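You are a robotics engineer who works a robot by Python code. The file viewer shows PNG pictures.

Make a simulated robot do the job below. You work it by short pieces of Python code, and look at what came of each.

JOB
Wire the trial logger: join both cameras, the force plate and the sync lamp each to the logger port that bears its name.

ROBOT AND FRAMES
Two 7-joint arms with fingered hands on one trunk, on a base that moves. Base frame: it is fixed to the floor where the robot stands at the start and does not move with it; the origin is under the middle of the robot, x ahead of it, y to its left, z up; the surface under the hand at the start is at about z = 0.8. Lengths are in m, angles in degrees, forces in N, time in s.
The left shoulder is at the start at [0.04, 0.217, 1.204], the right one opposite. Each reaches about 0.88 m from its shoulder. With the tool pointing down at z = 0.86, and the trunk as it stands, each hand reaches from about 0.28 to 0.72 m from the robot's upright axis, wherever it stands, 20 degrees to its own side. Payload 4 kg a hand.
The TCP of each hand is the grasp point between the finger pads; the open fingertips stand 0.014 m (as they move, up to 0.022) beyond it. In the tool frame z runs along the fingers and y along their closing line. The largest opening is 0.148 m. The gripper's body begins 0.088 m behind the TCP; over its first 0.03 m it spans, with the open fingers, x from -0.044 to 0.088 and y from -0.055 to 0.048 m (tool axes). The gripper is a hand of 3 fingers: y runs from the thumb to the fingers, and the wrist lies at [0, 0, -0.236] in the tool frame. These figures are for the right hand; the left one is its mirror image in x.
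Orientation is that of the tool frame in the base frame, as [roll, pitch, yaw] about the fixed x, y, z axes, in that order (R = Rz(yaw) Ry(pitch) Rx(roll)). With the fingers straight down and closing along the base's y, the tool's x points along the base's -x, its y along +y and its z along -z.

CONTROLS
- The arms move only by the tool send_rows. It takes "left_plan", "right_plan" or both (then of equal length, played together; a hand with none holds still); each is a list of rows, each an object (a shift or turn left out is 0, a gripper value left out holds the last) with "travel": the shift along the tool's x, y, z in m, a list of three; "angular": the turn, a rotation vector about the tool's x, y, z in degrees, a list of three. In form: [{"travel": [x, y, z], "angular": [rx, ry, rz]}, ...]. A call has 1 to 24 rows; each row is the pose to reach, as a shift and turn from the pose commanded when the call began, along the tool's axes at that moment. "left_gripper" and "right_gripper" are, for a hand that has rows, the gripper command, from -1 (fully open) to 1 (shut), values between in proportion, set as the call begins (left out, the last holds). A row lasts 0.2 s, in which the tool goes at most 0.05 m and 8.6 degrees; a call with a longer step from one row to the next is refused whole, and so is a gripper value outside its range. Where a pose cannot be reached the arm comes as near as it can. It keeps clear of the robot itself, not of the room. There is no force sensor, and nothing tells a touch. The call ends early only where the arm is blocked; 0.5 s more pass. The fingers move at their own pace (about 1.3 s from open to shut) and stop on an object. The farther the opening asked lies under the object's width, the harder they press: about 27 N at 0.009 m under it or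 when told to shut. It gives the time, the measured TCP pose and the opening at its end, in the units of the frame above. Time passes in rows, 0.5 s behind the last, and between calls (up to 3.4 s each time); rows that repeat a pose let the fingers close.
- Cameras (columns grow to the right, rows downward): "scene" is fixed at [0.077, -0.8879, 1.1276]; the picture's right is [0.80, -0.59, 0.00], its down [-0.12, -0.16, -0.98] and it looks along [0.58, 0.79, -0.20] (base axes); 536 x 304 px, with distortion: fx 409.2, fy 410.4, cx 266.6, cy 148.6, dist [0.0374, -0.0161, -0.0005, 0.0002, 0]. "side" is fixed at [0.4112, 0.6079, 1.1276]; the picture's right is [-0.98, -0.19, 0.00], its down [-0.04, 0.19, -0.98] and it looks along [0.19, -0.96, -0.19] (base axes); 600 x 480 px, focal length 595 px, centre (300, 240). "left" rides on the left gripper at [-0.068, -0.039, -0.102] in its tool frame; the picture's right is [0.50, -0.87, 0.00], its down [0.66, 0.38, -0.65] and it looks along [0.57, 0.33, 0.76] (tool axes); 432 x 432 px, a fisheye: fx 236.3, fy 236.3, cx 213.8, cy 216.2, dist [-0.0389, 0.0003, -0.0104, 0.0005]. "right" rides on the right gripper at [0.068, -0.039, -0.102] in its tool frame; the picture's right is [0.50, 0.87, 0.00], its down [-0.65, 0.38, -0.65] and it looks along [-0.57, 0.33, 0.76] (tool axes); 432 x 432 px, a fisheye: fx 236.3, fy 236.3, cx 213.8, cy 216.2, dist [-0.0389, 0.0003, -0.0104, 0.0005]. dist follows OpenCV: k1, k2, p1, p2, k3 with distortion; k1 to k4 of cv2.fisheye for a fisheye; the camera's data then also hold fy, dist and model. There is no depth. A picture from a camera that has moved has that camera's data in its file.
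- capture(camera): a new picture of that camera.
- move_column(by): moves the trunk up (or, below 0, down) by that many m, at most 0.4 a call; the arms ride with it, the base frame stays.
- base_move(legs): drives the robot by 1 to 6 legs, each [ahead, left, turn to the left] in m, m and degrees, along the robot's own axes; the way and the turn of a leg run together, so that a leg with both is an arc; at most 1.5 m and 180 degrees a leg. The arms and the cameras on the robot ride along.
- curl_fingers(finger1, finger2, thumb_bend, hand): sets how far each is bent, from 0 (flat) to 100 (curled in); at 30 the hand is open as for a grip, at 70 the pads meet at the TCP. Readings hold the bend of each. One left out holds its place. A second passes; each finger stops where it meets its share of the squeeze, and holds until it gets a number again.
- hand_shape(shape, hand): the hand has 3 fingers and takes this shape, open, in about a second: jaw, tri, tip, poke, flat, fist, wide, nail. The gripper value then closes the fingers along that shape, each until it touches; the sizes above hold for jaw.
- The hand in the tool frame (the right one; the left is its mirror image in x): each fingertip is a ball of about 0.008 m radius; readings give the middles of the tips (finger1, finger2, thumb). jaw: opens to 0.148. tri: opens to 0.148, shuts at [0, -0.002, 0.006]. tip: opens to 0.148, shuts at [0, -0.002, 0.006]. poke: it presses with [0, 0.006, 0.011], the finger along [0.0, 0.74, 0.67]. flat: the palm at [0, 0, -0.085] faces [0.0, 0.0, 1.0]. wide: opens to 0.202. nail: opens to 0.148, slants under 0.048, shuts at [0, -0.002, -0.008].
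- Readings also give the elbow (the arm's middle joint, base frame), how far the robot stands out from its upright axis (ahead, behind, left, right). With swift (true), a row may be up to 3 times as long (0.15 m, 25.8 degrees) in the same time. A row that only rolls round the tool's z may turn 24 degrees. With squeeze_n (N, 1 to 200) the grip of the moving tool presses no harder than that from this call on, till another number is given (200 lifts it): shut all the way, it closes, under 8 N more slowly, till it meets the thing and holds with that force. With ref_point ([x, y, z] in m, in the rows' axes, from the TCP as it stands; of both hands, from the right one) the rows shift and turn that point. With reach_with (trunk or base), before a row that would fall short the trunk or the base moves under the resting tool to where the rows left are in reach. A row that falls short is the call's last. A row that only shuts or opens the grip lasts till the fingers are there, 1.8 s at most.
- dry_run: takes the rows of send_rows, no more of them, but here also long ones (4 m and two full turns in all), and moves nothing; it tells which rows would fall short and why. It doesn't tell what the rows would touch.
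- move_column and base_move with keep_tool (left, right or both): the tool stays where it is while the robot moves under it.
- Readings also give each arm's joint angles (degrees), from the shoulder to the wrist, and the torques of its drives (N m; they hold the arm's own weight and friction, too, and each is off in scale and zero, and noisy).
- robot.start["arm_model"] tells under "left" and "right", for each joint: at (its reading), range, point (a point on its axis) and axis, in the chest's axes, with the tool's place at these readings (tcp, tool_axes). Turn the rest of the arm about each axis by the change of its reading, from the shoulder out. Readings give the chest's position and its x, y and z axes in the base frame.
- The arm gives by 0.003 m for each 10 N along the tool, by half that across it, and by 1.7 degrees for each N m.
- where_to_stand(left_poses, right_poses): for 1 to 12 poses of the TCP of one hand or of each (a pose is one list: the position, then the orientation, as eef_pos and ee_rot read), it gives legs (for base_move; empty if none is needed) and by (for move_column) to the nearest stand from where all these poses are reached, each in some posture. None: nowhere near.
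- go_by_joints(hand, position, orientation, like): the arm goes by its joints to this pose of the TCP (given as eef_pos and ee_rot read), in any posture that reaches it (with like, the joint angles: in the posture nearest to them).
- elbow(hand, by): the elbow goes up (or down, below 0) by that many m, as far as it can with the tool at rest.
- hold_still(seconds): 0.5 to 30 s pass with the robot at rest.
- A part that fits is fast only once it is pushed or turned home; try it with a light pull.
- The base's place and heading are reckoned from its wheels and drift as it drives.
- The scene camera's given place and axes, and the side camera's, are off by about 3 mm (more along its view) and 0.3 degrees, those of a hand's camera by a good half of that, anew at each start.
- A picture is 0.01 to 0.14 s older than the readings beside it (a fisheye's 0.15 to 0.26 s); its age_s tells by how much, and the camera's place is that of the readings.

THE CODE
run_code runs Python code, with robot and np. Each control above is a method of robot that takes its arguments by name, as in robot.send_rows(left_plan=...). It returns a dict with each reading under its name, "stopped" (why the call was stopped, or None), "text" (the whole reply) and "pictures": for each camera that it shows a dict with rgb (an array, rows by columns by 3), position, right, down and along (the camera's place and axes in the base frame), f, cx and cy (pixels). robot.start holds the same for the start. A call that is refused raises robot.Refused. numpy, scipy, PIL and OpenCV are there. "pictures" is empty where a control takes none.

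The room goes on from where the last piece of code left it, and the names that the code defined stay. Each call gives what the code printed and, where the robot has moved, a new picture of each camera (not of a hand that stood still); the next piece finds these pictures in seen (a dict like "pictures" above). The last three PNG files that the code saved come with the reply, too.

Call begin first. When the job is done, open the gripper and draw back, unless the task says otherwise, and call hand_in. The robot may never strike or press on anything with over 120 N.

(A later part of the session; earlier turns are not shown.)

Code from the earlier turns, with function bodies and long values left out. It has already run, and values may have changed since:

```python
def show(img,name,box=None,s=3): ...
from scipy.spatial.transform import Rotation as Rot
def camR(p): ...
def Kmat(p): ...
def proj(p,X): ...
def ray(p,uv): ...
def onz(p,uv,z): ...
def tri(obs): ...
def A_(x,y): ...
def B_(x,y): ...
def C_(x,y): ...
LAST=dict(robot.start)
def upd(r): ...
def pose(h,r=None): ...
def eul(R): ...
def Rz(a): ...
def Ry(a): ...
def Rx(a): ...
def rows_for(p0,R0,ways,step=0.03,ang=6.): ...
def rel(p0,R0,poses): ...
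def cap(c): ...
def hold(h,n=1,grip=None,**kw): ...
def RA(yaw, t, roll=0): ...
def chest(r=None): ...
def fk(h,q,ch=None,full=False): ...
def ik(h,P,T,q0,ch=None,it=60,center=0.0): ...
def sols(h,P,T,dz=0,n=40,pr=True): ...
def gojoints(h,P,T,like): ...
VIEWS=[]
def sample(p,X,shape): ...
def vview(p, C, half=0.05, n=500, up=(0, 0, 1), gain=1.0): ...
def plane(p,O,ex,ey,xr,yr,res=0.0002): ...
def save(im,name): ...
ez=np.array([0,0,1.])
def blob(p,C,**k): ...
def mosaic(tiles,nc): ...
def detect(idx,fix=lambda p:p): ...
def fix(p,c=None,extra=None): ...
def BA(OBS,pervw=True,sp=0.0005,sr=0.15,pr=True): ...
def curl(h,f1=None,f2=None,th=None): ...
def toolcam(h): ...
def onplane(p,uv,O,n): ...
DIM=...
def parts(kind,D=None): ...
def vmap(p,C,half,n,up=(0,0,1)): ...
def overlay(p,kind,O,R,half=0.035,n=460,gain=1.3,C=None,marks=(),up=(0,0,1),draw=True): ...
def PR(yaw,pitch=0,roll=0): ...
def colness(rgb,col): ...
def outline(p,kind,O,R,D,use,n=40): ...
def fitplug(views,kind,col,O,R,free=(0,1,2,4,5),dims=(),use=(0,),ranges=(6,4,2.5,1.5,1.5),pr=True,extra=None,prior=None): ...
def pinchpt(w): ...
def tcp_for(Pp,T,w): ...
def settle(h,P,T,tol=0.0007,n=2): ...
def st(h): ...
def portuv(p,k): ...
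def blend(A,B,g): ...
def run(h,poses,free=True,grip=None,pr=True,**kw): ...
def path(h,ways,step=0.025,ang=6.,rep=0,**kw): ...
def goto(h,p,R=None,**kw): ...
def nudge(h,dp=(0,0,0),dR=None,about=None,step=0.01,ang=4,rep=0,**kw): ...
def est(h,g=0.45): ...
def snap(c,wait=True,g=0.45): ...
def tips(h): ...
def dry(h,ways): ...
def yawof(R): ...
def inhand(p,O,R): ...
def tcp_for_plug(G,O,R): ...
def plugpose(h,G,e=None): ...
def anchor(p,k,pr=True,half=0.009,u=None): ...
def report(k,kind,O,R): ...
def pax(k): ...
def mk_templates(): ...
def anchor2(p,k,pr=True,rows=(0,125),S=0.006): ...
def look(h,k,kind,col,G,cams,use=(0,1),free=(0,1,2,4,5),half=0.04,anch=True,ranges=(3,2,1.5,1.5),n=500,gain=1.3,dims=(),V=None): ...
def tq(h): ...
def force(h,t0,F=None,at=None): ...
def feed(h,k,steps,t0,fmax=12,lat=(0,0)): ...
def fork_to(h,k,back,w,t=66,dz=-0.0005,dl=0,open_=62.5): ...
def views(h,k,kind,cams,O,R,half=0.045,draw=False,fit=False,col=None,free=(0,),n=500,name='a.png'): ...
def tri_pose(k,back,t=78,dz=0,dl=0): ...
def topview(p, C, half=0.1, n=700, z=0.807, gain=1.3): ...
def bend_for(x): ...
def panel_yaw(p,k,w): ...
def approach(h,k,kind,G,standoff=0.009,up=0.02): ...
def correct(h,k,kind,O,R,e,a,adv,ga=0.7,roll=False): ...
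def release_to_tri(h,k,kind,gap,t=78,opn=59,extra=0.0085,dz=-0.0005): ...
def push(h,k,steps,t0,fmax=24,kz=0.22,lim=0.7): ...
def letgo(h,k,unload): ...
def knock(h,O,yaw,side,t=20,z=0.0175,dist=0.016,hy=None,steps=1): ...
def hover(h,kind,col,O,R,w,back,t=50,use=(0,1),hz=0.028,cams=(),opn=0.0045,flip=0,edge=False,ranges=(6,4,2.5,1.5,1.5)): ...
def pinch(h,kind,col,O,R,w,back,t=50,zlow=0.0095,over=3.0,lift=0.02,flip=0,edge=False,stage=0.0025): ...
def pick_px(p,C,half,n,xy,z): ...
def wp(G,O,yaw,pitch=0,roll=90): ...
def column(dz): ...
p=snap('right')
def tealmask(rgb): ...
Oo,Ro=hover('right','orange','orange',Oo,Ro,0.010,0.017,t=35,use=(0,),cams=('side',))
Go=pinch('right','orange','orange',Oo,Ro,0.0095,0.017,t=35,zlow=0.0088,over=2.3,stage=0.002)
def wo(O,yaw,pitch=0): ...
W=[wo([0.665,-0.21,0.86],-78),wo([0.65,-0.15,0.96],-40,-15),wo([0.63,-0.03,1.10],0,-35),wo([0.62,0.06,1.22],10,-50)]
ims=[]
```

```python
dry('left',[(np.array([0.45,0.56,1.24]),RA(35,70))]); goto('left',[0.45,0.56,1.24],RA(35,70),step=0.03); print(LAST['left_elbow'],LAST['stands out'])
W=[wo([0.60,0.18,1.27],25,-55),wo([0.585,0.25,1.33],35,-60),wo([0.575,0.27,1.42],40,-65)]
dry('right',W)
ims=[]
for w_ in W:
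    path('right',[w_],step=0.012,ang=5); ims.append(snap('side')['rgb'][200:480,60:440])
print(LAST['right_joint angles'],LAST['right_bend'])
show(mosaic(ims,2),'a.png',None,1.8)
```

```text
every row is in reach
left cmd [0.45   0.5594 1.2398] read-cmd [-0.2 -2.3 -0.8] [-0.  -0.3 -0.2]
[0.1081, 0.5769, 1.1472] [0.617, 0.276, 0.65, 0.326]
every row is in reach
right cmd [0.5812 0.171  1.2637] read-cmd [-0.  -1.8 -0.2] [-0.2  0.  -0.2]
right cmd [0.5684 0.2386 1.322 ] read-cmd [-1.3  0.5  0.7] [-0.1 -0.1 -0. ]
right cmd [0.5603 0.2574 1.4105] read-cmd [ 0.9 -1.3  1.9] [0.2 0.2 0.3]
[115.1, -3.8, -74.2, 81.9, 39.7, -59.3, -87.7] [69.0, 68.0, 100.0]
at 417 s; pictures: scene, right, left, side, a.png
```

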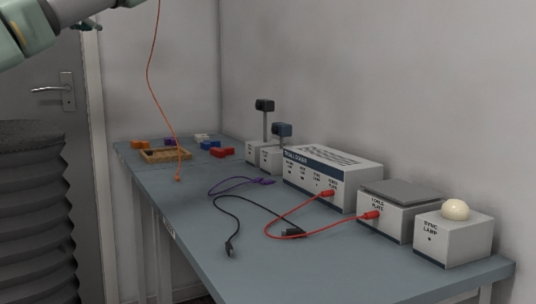

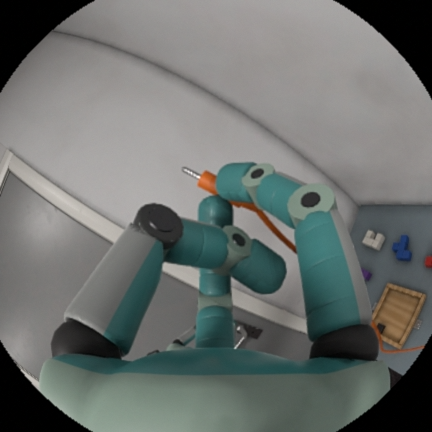

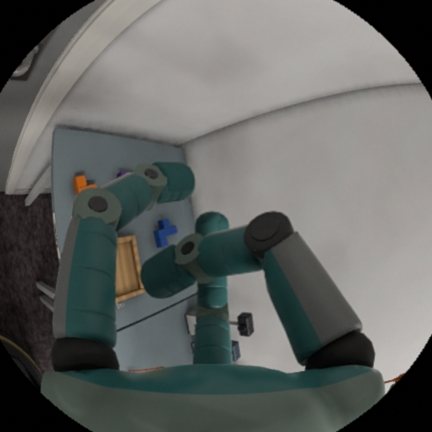

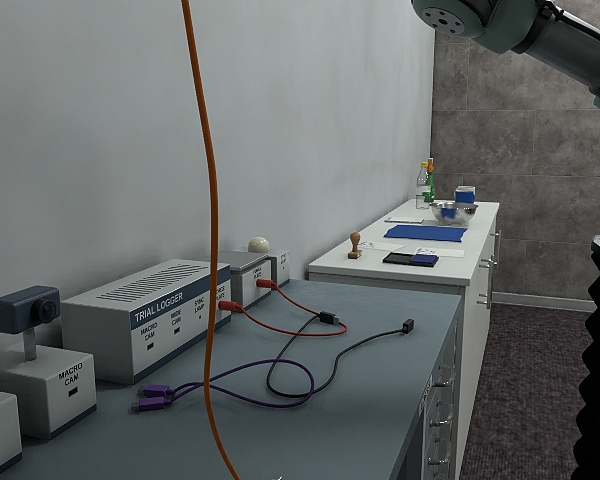

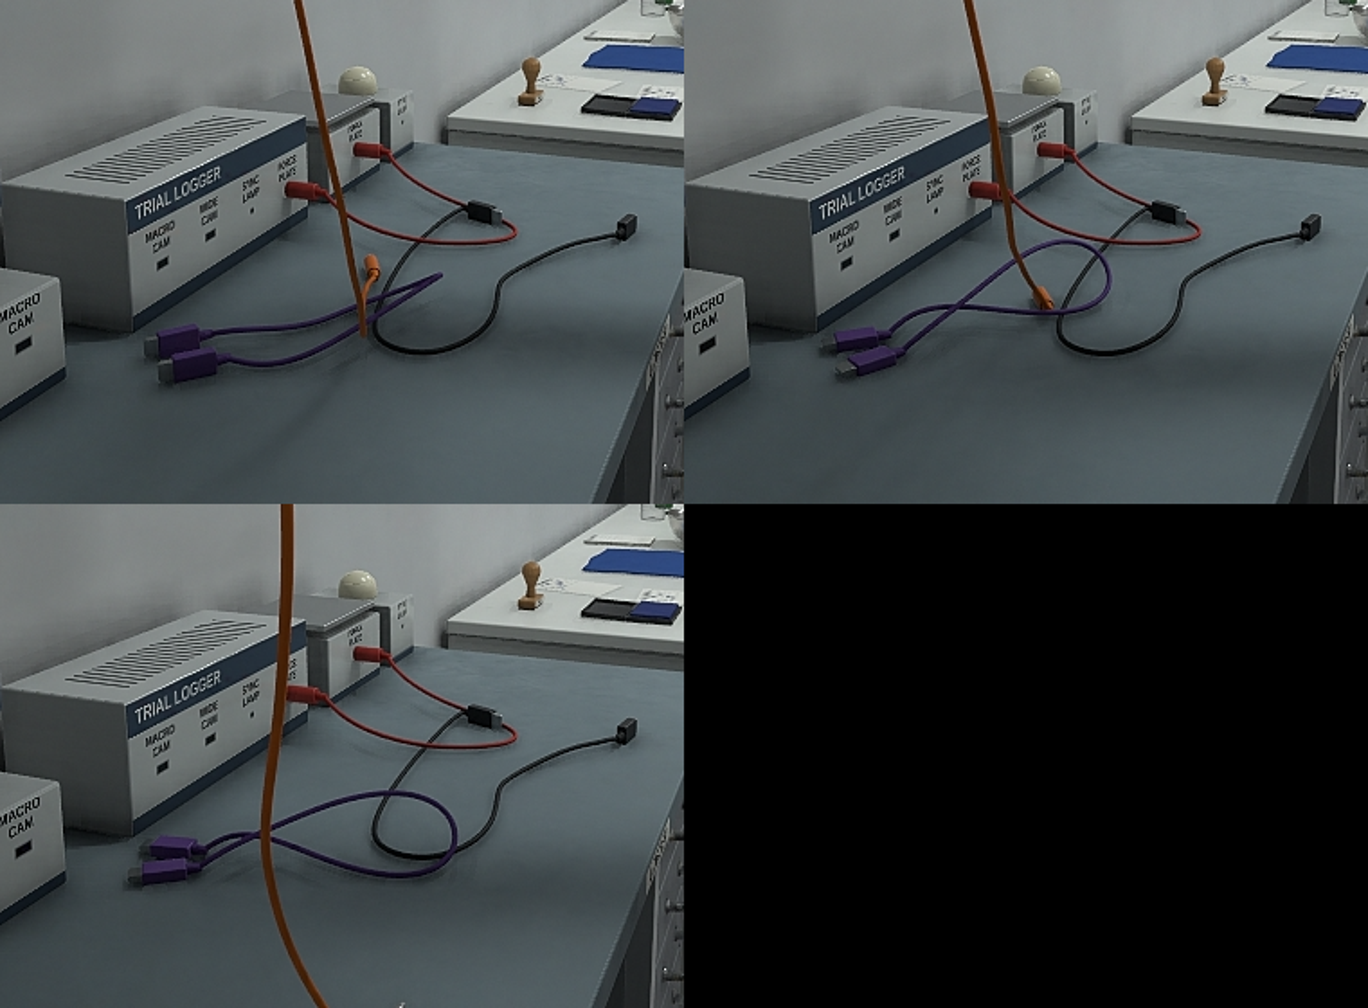

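```python
W=[wo([0.57,0.22,1.54],30,-65),wo([0.56,-0.10,1.56],0,-65),wo([0.55,-0.45,1.56],-20,-65)]
dry('right',W)
ims=[]
for w_ in W:
    path('right',[w_],step=0.012,ang=4); upd(robot.hold_still(seconds=1)); ims.append(snap('scene')['rgb']); print(LAST['right_joint angles'])
show(mosaic(ims,2),'a.png',None,1.4)
```

```text
every row is in reach
right cmd [0.5533 0.2104 1.5301] read-cmd [ 0.3 -0.1 -0.5] [ 0.2  0.1 -0.1]
[129.4, -4.9, -71.5, 68.3, 56.4, -65.3, -95.9]
right cmd [ 0.5408 -0.0999  1.5501] read-cmd [ 0.6  0.6 -0.6] [-0.  -0.3 -0.1]
[135.3, 25.2, -74.4, 95.5, 71.6, -100.1, -84.2]
right cmd [ 0.5316 -0.4437  1.5499] read-cmd [-1.7 -2.3 -2.2] [0.1 0.1 0.2]
[133.3, 55.7, -71.4, 92.4, 67.6, -89.4, -112.7]
at 442 s; pictures: scene, right, side, a.png
```

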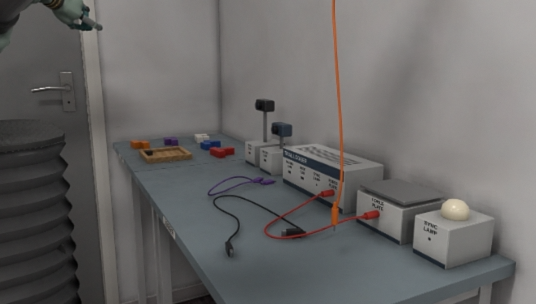

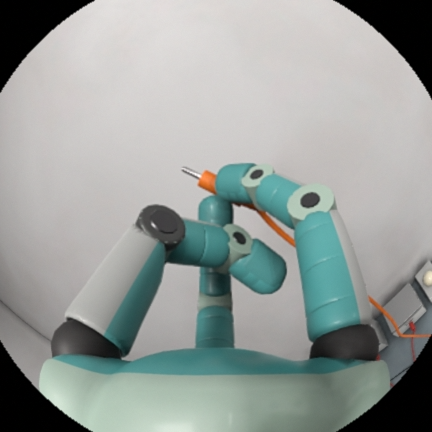

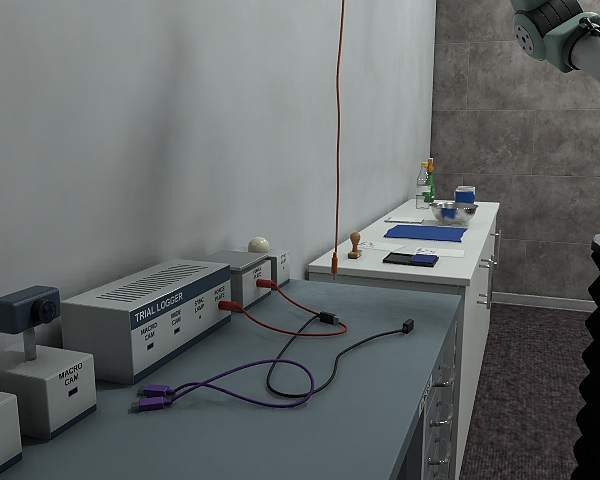

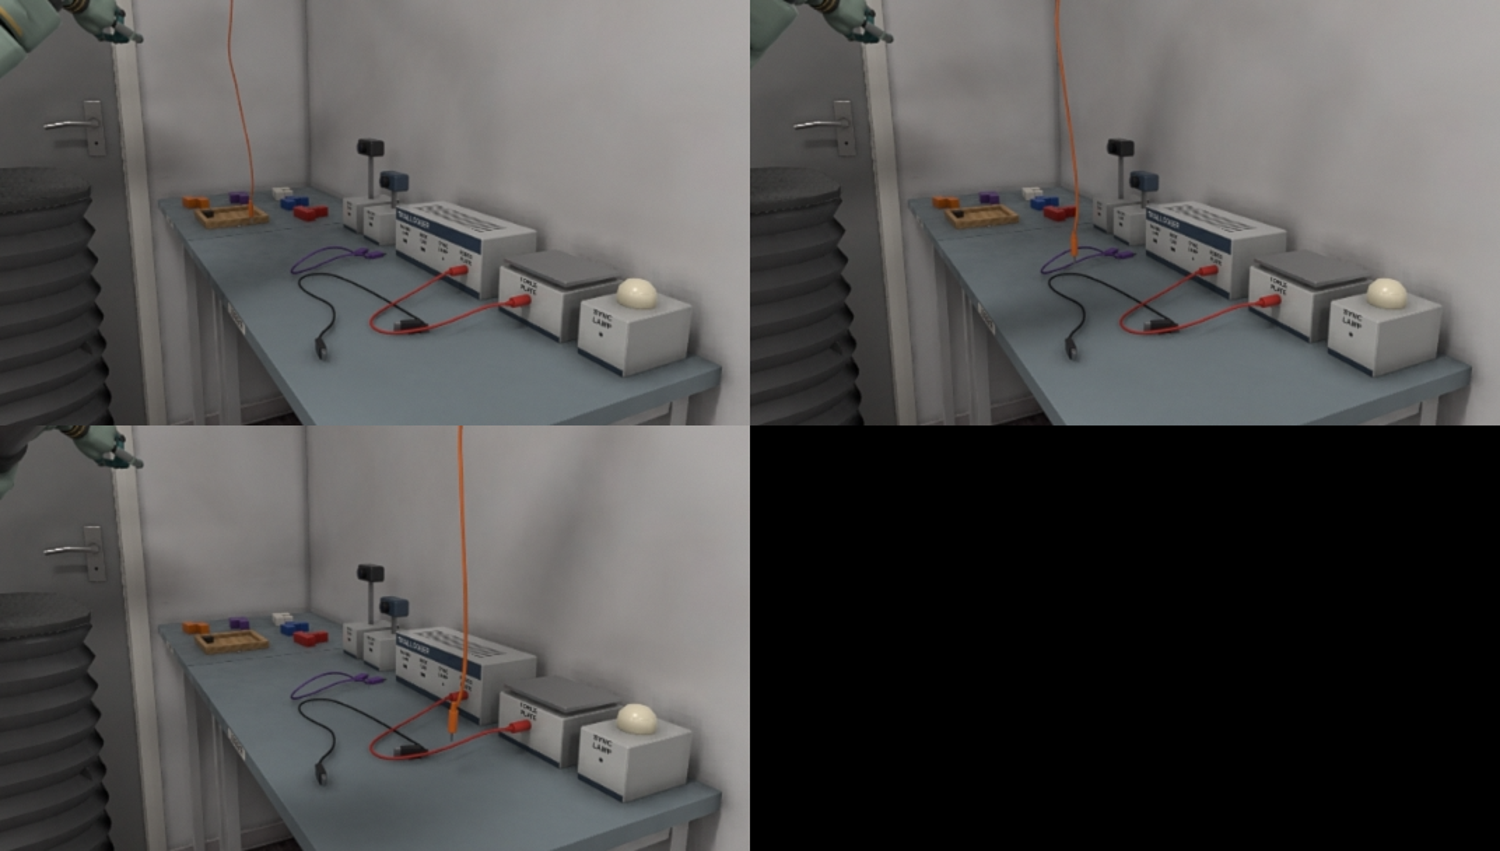

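```python
upd(robot.hold_still(seconds=3)); s=snap('side'); c=snap('scene')
def tipof(p,box):
    x0,y0,x1,y1=box; m=colness(p['rgb'],'orange')[y0:y1,x0:x1]>0.3; m&=(p['rgb'][y0:y1,x0:x1,1].astype(int)-p['rgb'][y0:y1,x0:x1,2])>15
    yy,xx=np.nonzero(m); k=yy>=yy.max()-3; return np.array([x0+xx[k].mean(),y0+yy[k].mean()])
X,r_=tri([(s,tipof(s,(300,200,380,290))),(c,tipof(c,(300,170,370,240)))]); print(X,r_)
off=np.array([0.55,-0.45,1.56])-X
A=np.array([0.595,-0.50,0.815])+off
W=[wo(A+ez*0.04,-20,-65),wo(A+[-0.005,0,-0.003],-20,-65),wo(A+[-0.10,0.01,-0.05],-20,-60),wo([0.45,-0.45,1.33],-15,-50)]
dry('right',W)
ims=[]
for w_ in W:
    path('right',[w_],step=0.008,ang=4); upd(robot.hold_still(seconds=1)); ims.append(snap('scene')['rgb'][100:304,150:536])
show(mosaic(ims,2),'a.png',None,1.9)
```

```text
[ 0.5442 -0.4493  0.8556] [ 1.3  2.   1.2 -1.8]
every row is in reach
right cmd [ 0.5825 -0.4942  1.5496] read-cmd [-0.8 -0.4  0.1] [0.1 0.1 0.2]
right cmd [ 0.5776 -0.4943  1.5068] read-cmd [-0.4 -1.4  1. ] [ 0.1 -0.   0.2]
right cmd [ 0.4817 -0.4841  1.4612] read-cmd [-1.4 -1.4 -0.6] [ 0.  -0.  -0.1]
right cmd [ 0.4295 -0.4445  1.325 ] read-cmd [-0.3 -0.1 -3.7] [-0.  -0.2 -0.3]
at 469 s; pictures: scene, right, side, a.png
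```

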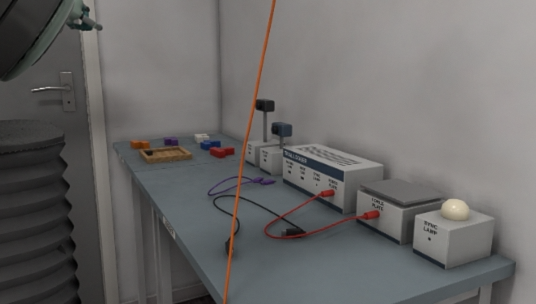

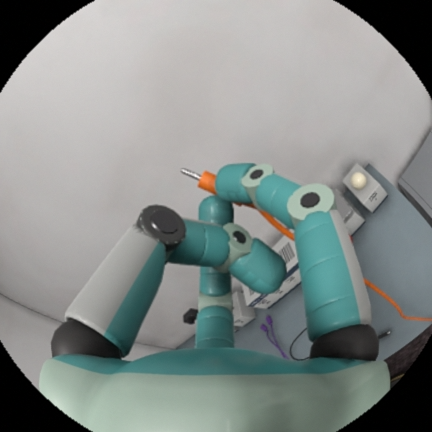

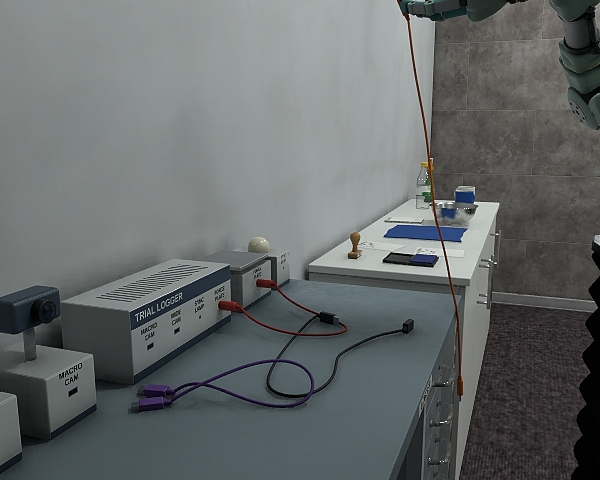

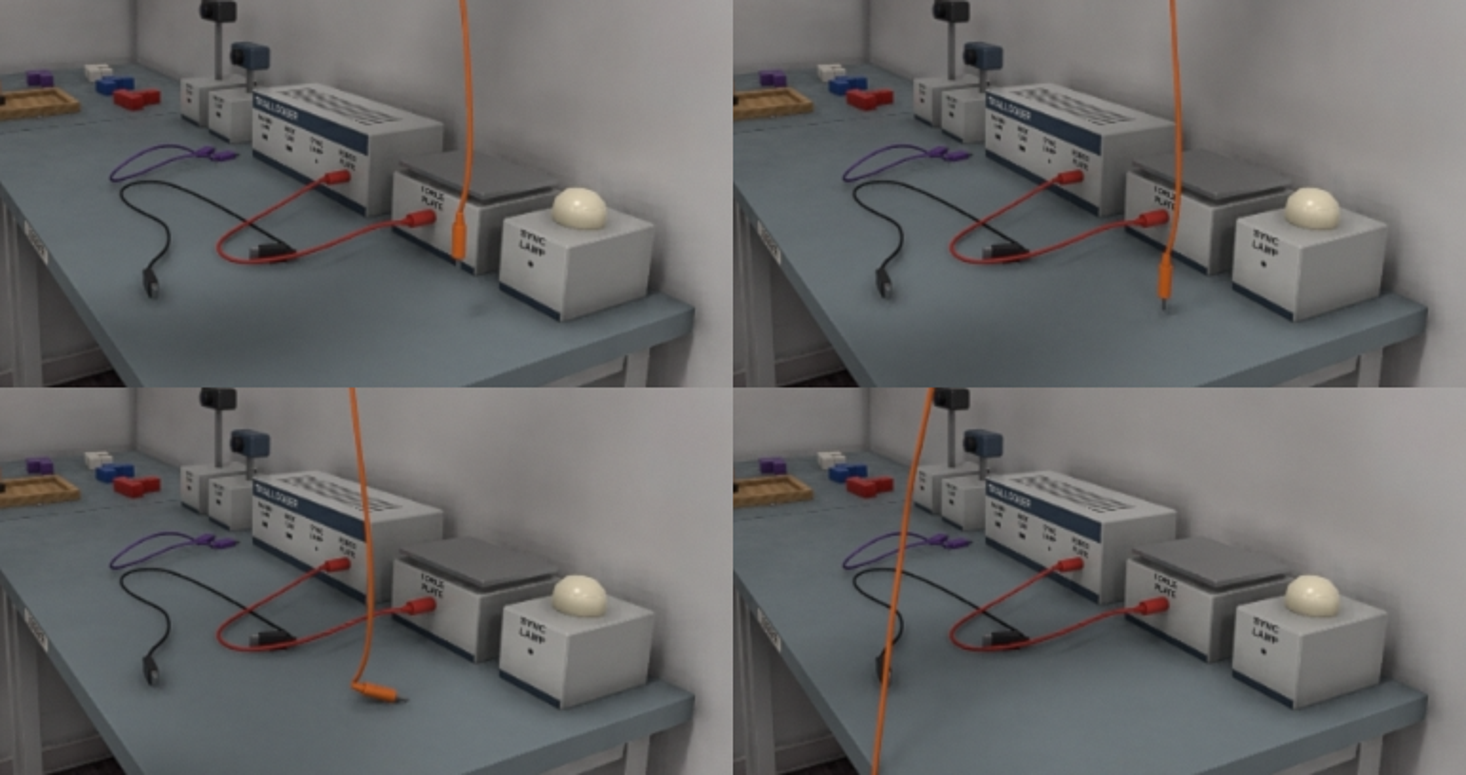

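```python
W=[wo([0.45,-0.46,1.45],-15,-60),wo([0.47,-0.47,1.58],-10,-65),wo([0.60,-0.51,1.57],25,-65)]
dry('right',W)
for w_ in W: path('right',[w_],step=0.008,ang=3)
upd(robot.hold_still(seconds=8)); s=snap('side'); c=snap('scene')
X,r_=tri([(s,tipof(s,(270,200,380,290))),(c,tipof(c,(340,170,440,260)))]); print(X,r_,LAST['right_joint angles'],LAST['right_bend'])
```

```text
right hand would fall short: row 3 (row 3: joint 7 at its end (1 is at the shoulder); short by 0.043 m and 11.0 degrees; the last pose is in reach with the trunk moved by 0.1 m; with reach_with the robot looks for a place from which the rows are in reach)
right cmd [ 0.4308 -0.4547  1.4416] read-cmd [ 1.2  0.5 -1.7] [-0.   0.2  0.1]
right cmd [ 0.451  -0.4666  1.5701] read-cmd [-0.1  0.1 -0.5] [ 0.1 -0.   0.1]
SHORT! [-0.0397  0.0157  0.0031] [  0.0075   0.2108 -10.621 ] ['right hand out of reach, approached as far as the arm can: row 13 (row 13: joint 7 at its end (1 is at the shoulder); short by 0.004 m and 1.0 degrees)']
Traceback (most recent call last):
  File "code68", line 4, in <module>
    for w_ in W: path('right',[w_],step=0.008,ang=3)
                 ~~~~^^^^^^^^^^^^^^^^^^^^^^^^^^^^^^^
  File "code23", line 19, in path
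    ps=rows_for(*CMD[h],ways,step,ang); return run(h,ps+ps[-1:]*rep,**kw)
                                               ~~~^^^^^^^^^^^^^^^^^^^^^^^
  File "code23", line 13, in run
    print('SHORT!',e,ea,[l for l in r['text'].split('\n') if 'short' in l or 'block' in l]); CMD[h]=pose(h); NUP[h]=1; raise RuntimeError('short')
                                                                                                                       ^^^^^^^^^^^^^^^^^^^^^^^^^^^
RuntimeError: short
at 484 s; pictures: scene, right, side
```

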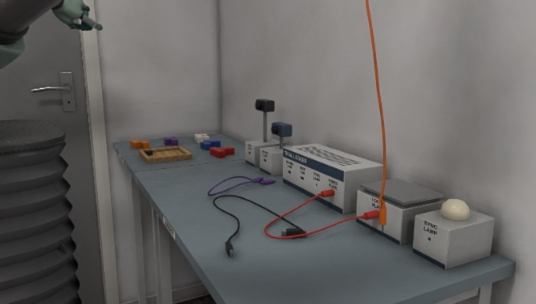

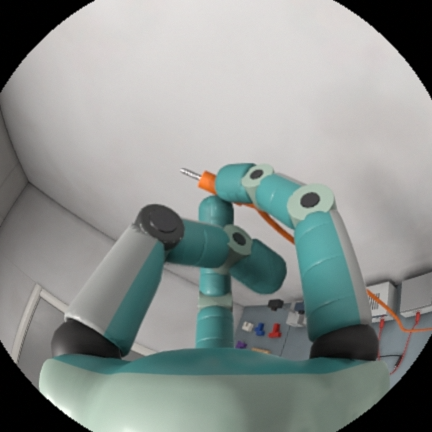

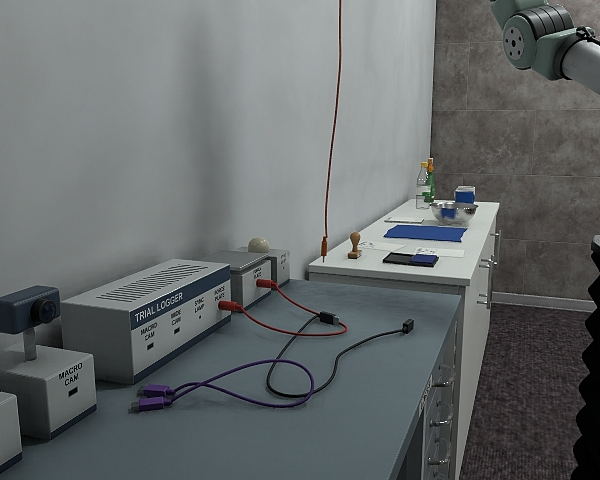

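```python
Oh,Rh=plugpose('right',Go); print(Oh,Rot.from_matrix(Rh).as_euler('ZYX',degrees=True),LAST['right_joint angles'])
path('right',[wo([0.585,-0.49,1.56],5,-65)],step=0.005,ang=2)
upd(robot.hold_still(seconds=15))
for i in range(3):
    s=snap('side'); c=snap('scene',wait=False)
    X,r_=tri([(s,tipof(s,(270,200,380,290))),(c,tipof(c,(340,170,440,260)))]); print(X,r_,LAST['right_joint angles'],LAST['right_bend'])
```

```text
[ 0.5615 -0.4976  1.5731] [ 14.2132 -64.8043   0.1832] [124.2, 54.8, -43.9, 56.5, 106.7, -75.7, -172.6]
right cmd [ 0.5656 -0.4922  1.55  ] read-cmd [-0.4 -1.1 -0.4] [ 0.3 -0.3 -0.2]
[ 0.5719 -0.495   0.8636] [ 0.3  0.5  0.2 -0.4] [120.4, 56.6, -48.0, 68.7, 90.8, -68.6, -159.3] [70.0, 68.0, 100.0]
[ 0.572  -0.495   0.8637] [ 0.4  0.7  0.3 -0.5] [120.4, 56.6, -48.0, 68.7, 90.8, -68.6, -159.3] [70.0, 68.0, 100.0]
[ 0.572  -0.495   0.8637] [ 0.4  0.7  0.3 -0.5] [120.4, 56.6, -48.0, 68.7, 90.8, -68.6, -159.3] [70.0, 68.0, 100.0]
at 506 s; pictures: scene, right, side
```

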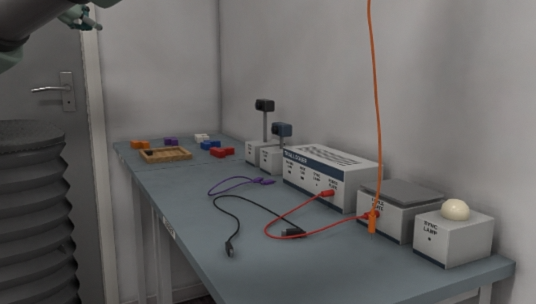

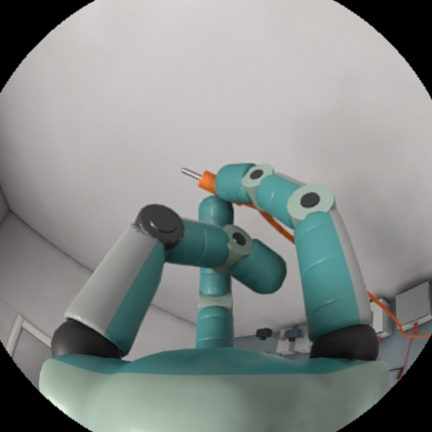

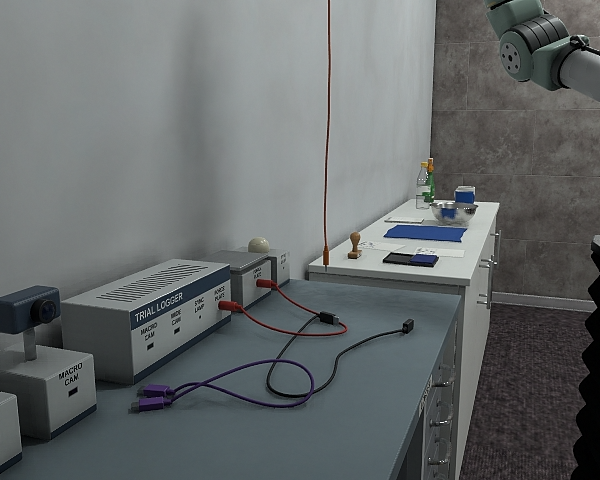

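```python
W=[wo([0.60,-0.51,1.512],0,-65),wo([0.595,-0.46,1.47],10,-65),wo([0.595,-0.39,1.42],20,-60),wo([0.595,-0.32,1.36],30,-55)]
dry('right',W)
ims=[]
for w_ in W:
    path('right',[w_],step=0.006,ang=3); upd(robot.hold_still(seconds=1)); ims.append(snap('scene')['rgb'][100:304,150:536])
show(mosaic(ims,2),'a.png',None,1.9)
```

```text
every row is in reach
right cmd [ 0.581  -0.5097  1.5022] read-cmd [0.8 0.9 0.1] [ 0.2  0.1 -0. ]
right cmd [ 0.5761 -0.4635  1.4601] read-cmd [ 0.2 -0.6 -0.4] [-0.3 -0.4 -0. ]
right cmd [ 0.576 -0.397  1.412] read-cmd [-0.9 -0.6  0.3] [-0.1  0.1 -0. ]
right cmd [ 0.5773 -0.3301  1.3536] read-cmd [ 1.5  1.2 -0.6] [ 0.   0.1 -0.2]
at 525 s; pictures: scene, right, side, a.png
```

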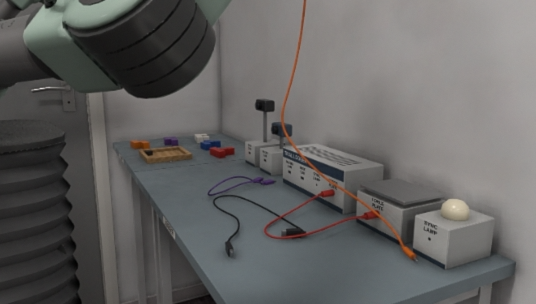

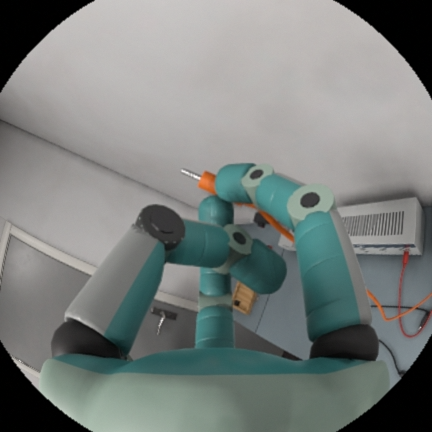

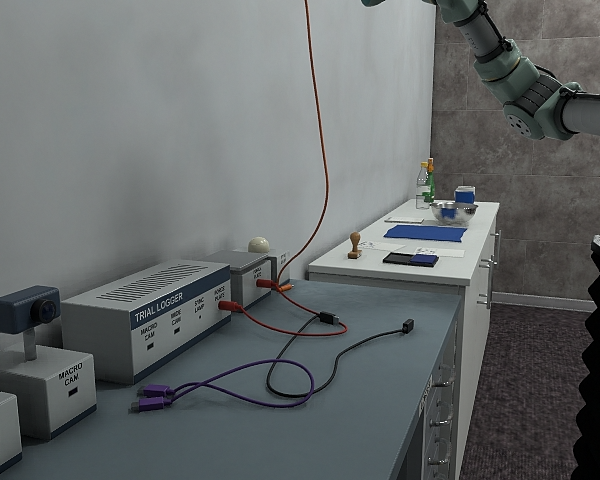

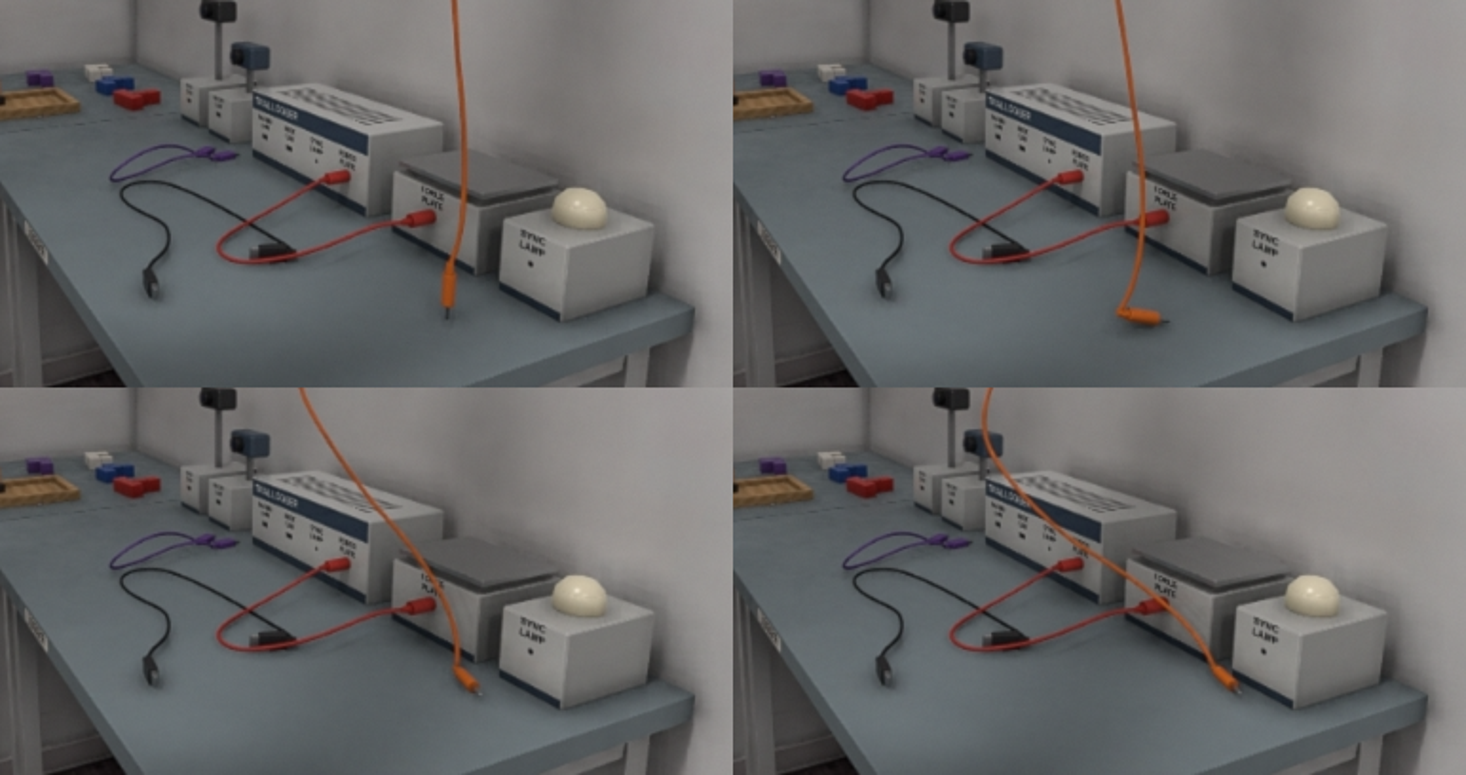

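```python
W=[wo([0.585,-0.23,1.27],25,-45),wo([0.58,-0.16,1.16],15,-35),wo([0.58,-0.13,1.05],5,-20),wo([0.60,-0.14,0.95],-5,-8)]
dry('right',W)
ims=[]
for w_ in W:
    path('right',[w_],step=0.008,ang=3); upd(robot.hold_still(seconds=0.5)); ims.append(snap('side')['rgb'][200:440,120:480])
show(mosaic(ims,2),'a.png',None,1.9)
```

```text
every row is in reach
right cmd [ 0.5655 -0.239   1.2673] read-cmd [-0.1  0.3 -0.2] [ 0.1 -0.1  0.3]
right cmd [ 0.5592 -0.1656  1.1611] read-cmd [ 0.6 -0.3 -0.3] [-0.1 -0.2 -0.1]
right cmd [ 0.5593 -0.1317  1.0565] read-cmd [-1.   0.6 -1. ] [-0.2  0.2 -0.2]
right cmd [ 0.5813 -0.1383  0.9609] read-cmd [-0.1  0.4  0.7] [-0.1 -0.3  0.2]
at 543 s; pictures: scene, right, side, a.png
```

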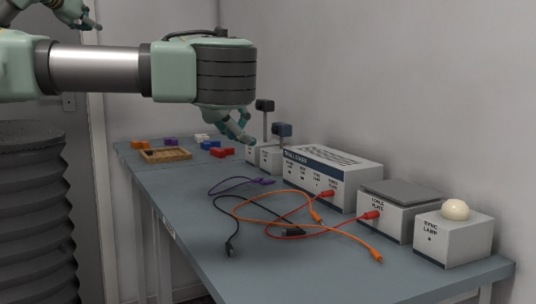

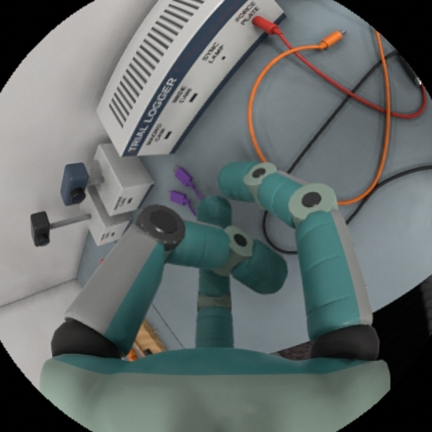

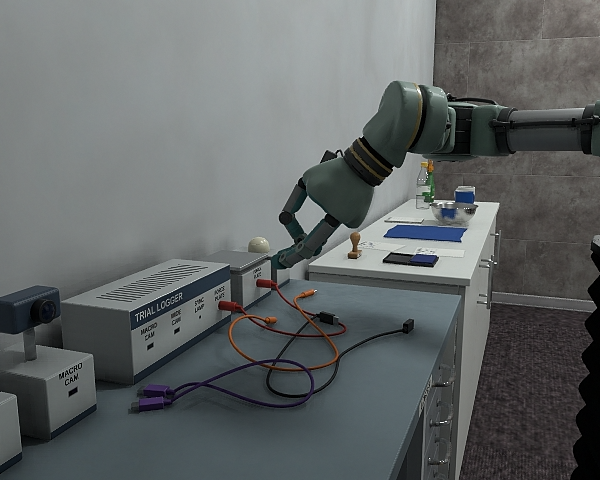

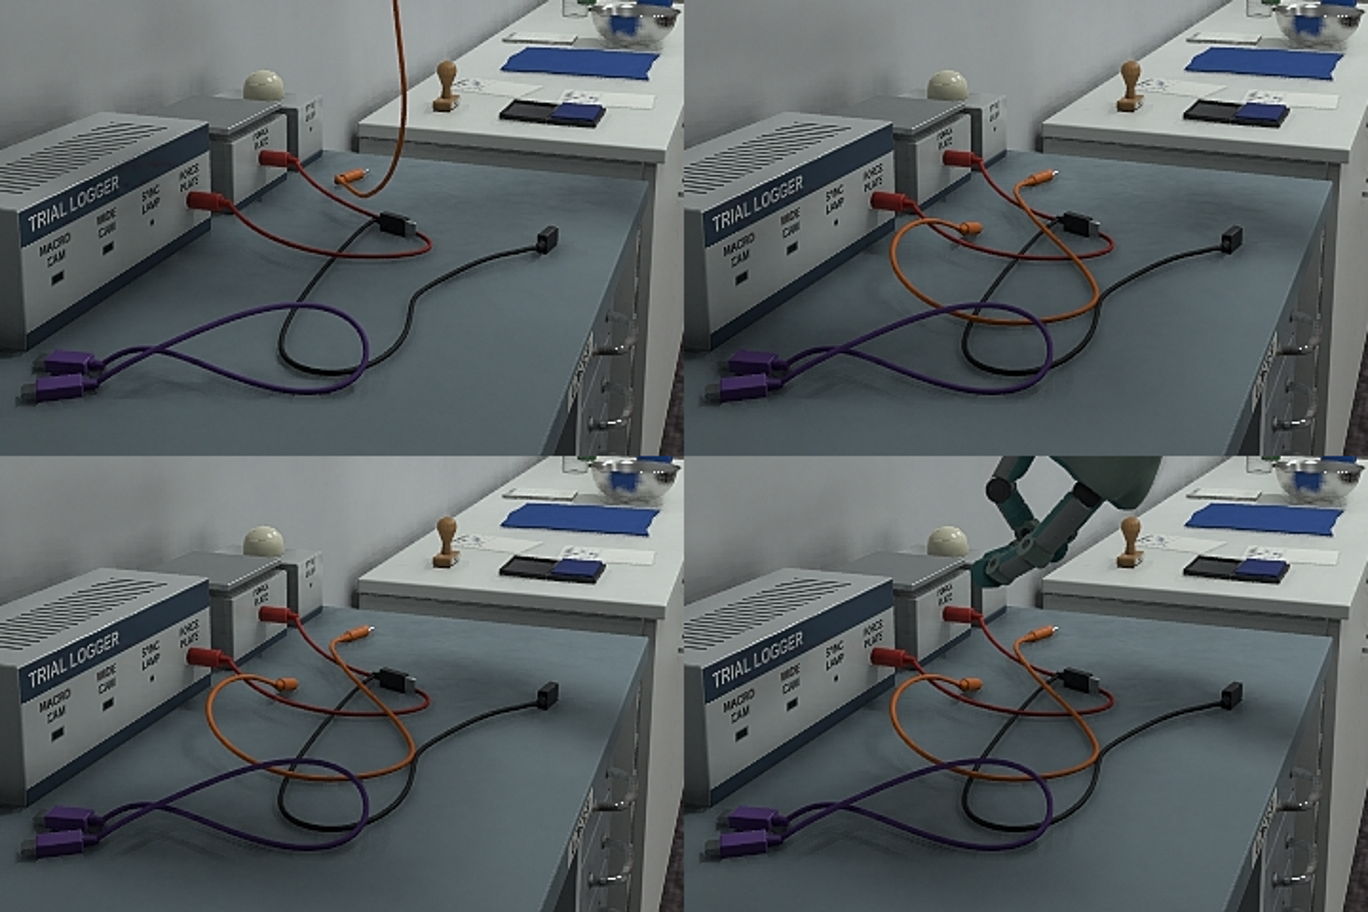

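```python
curl('right',61,61,100)
goto('right',[0.60,-0.27,0.90],RA(-60,25),step=0.02); p=snap('right'); s=snap('side'); c=snap('scene')
goto('right',[0.60,-0.44,0.90],RA(-70,25),step=0.02); p2=snap('right')
print(tri([(s,(272,320)),(c,(317,218))]),tri([(s,(309,293)),(c,(376,256))]))
save(np.hstack([topview(p,[0.61,-0.30],0.1,700),topview(p2,[0.59,-0.49],0.1,700)]),'a.png')
```

```text
bend [61.0, 61.0, 100.0] tips [[0.0213, 0.0124, 0.0063], [-0.0212, 0.0123, 0.0057], [0.0001, 0.0275, -0.0393]] w 0.0375
right cmd [ 0.6    -0.2701  0.8999] read-cmd [ 0.3 -0.4 -0.9] [-0.1 -0.1  0.1]
right cmd [ 0.6003 -0.4401  0.9   ] read-cmd [ 1.7 -1.   0.3] [-0.   0.1 -0.3]
(array([ 0.6338, -0.3065,  0.808 ]), array([-0.1, -0.1, -0.1,  0.2])) (array([ 0.603 , -0.4831,  0.805 ]), array([ 0. ,  0.1,  0. , -0. ]))
at 552 s; pictures: scene, right, side, a.png
```

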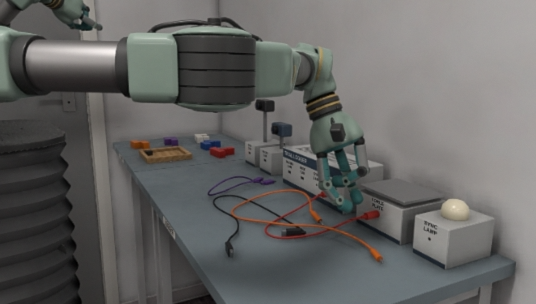

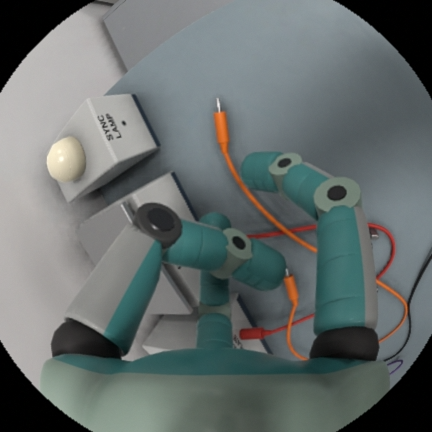

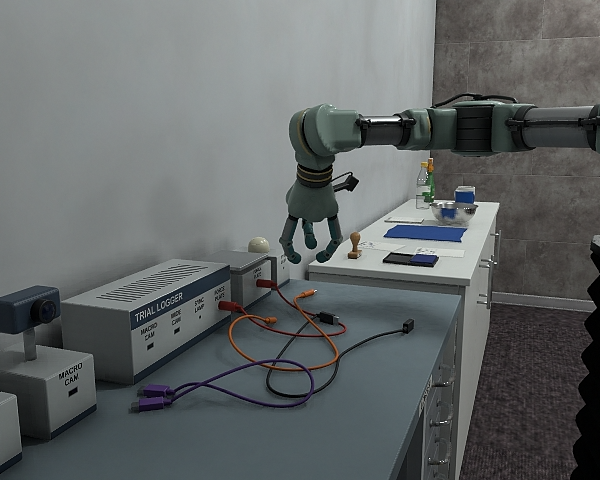

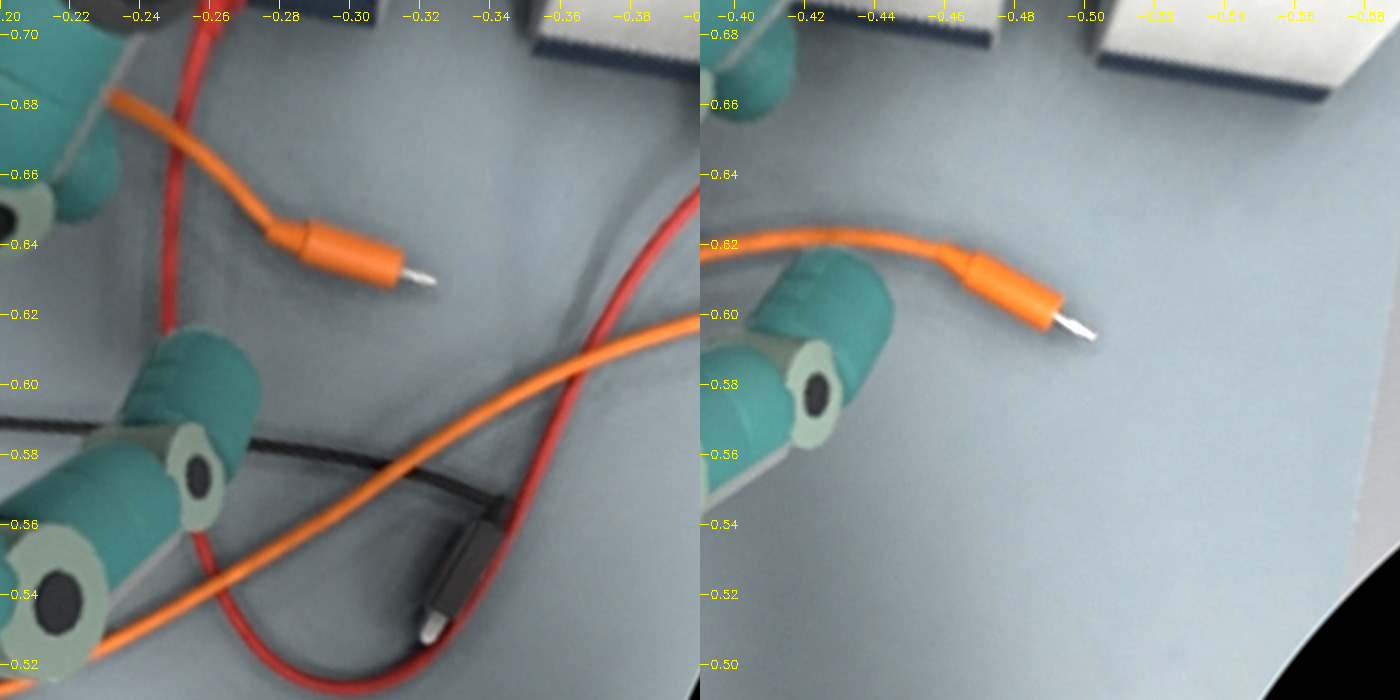

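```python
O2,R2,_=fitplug([p2],'orange','orange',[0.601,-0.491,0.805],PR(-120),free=(0,1,5))
T=RA(yawof(R2),8); Pp=O2-0.014*R2[:,0]; Pp[2]=0.809; dry('right',[(tcp_for(Pp+ez*0.04,T,0.01),T),(tcp_for(Pp,T,0.01),T)])
O2,R2=hover('right','orange','orange',O2,R2,0.010,0.014,t=8,use=(0,),opn=0.004)
Go=pinch('right','orange','orange',O2,R2,0.0095,0.014,t=8,zlow=0.0088,over=2.5,stage=0.001,lift=0.008)
```

```text
O [ 0.6008 -0.4917  0.805 ] ypr [-118.4    0.     0. ] {} n [60] med 0.29 sd [0.21 0.35 1.05]
every row is in reach
right cmd [ 0.6041 -0.4858  0.8501] read-cmd [ 0.7 -1.4  0.2] [-0.   0.1  0.2]
bend [63.0, 63.0, 99.0] tips [[0.0181, 0.0116, 0.0069], [-0.0179, 0.0109, 0.006], [-0.0002, 0.0275, -0.0378]] w 0.0364
right cmd [ 0.604  -0.4856  0.8349] read-cmd [ 0.1  0.3 -1.2] [-0.   0.1  0.2]
[83.4, 39.3, -85.7, 38.8, 114.8, -109.2, -27.0]
O [ 0.602  -0.4926  0.805 ] ypr [-119.4    0.     0. ] {} n [64] med 0.14 sd [0.14 0.14 0.51]
F [ 0.  -0.4  0.4]
bend [66.0, 67.0, 100.0] tips [[0.0129, 0.0082, 0.0053], [-0.0135, 0.0069, 0.006], [-0.0002, 0.0275, -0.0378]] w 0.0357
right cmd [ 0.6055 -0.4865  0.8158] read-cmd [ 0.  -0.8  0.5] [0.  0.2 0.3]
F [0.1 0.1 1.5]
bend [66.0, 66.0, 100.0] tips [[0.0113, 0.0095, 0.0076], [-0.0102, 0.0093, 0.0069], [0.0005, 0.0276, -0.038]] w 0.0358
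right cmd [ 0.6055 -0.4865  0.8238] read-cmd [ 1.  -1.5 -0.4] [-0.   0.1 -0.3]
[73.0, 72.0, 100.0] [[0.0059, -0.0051, 0.0019], [-0.0082, -0.0052, 0.0038]]
O [ 0.5989 -0.491   0.813 ] ypr [-112.9    0.     0. ] {} n [23] med 0.14 sd [0.14 0.15 2.11]
at 565 s; pictures: scene, right, side, b.png, a.png
```

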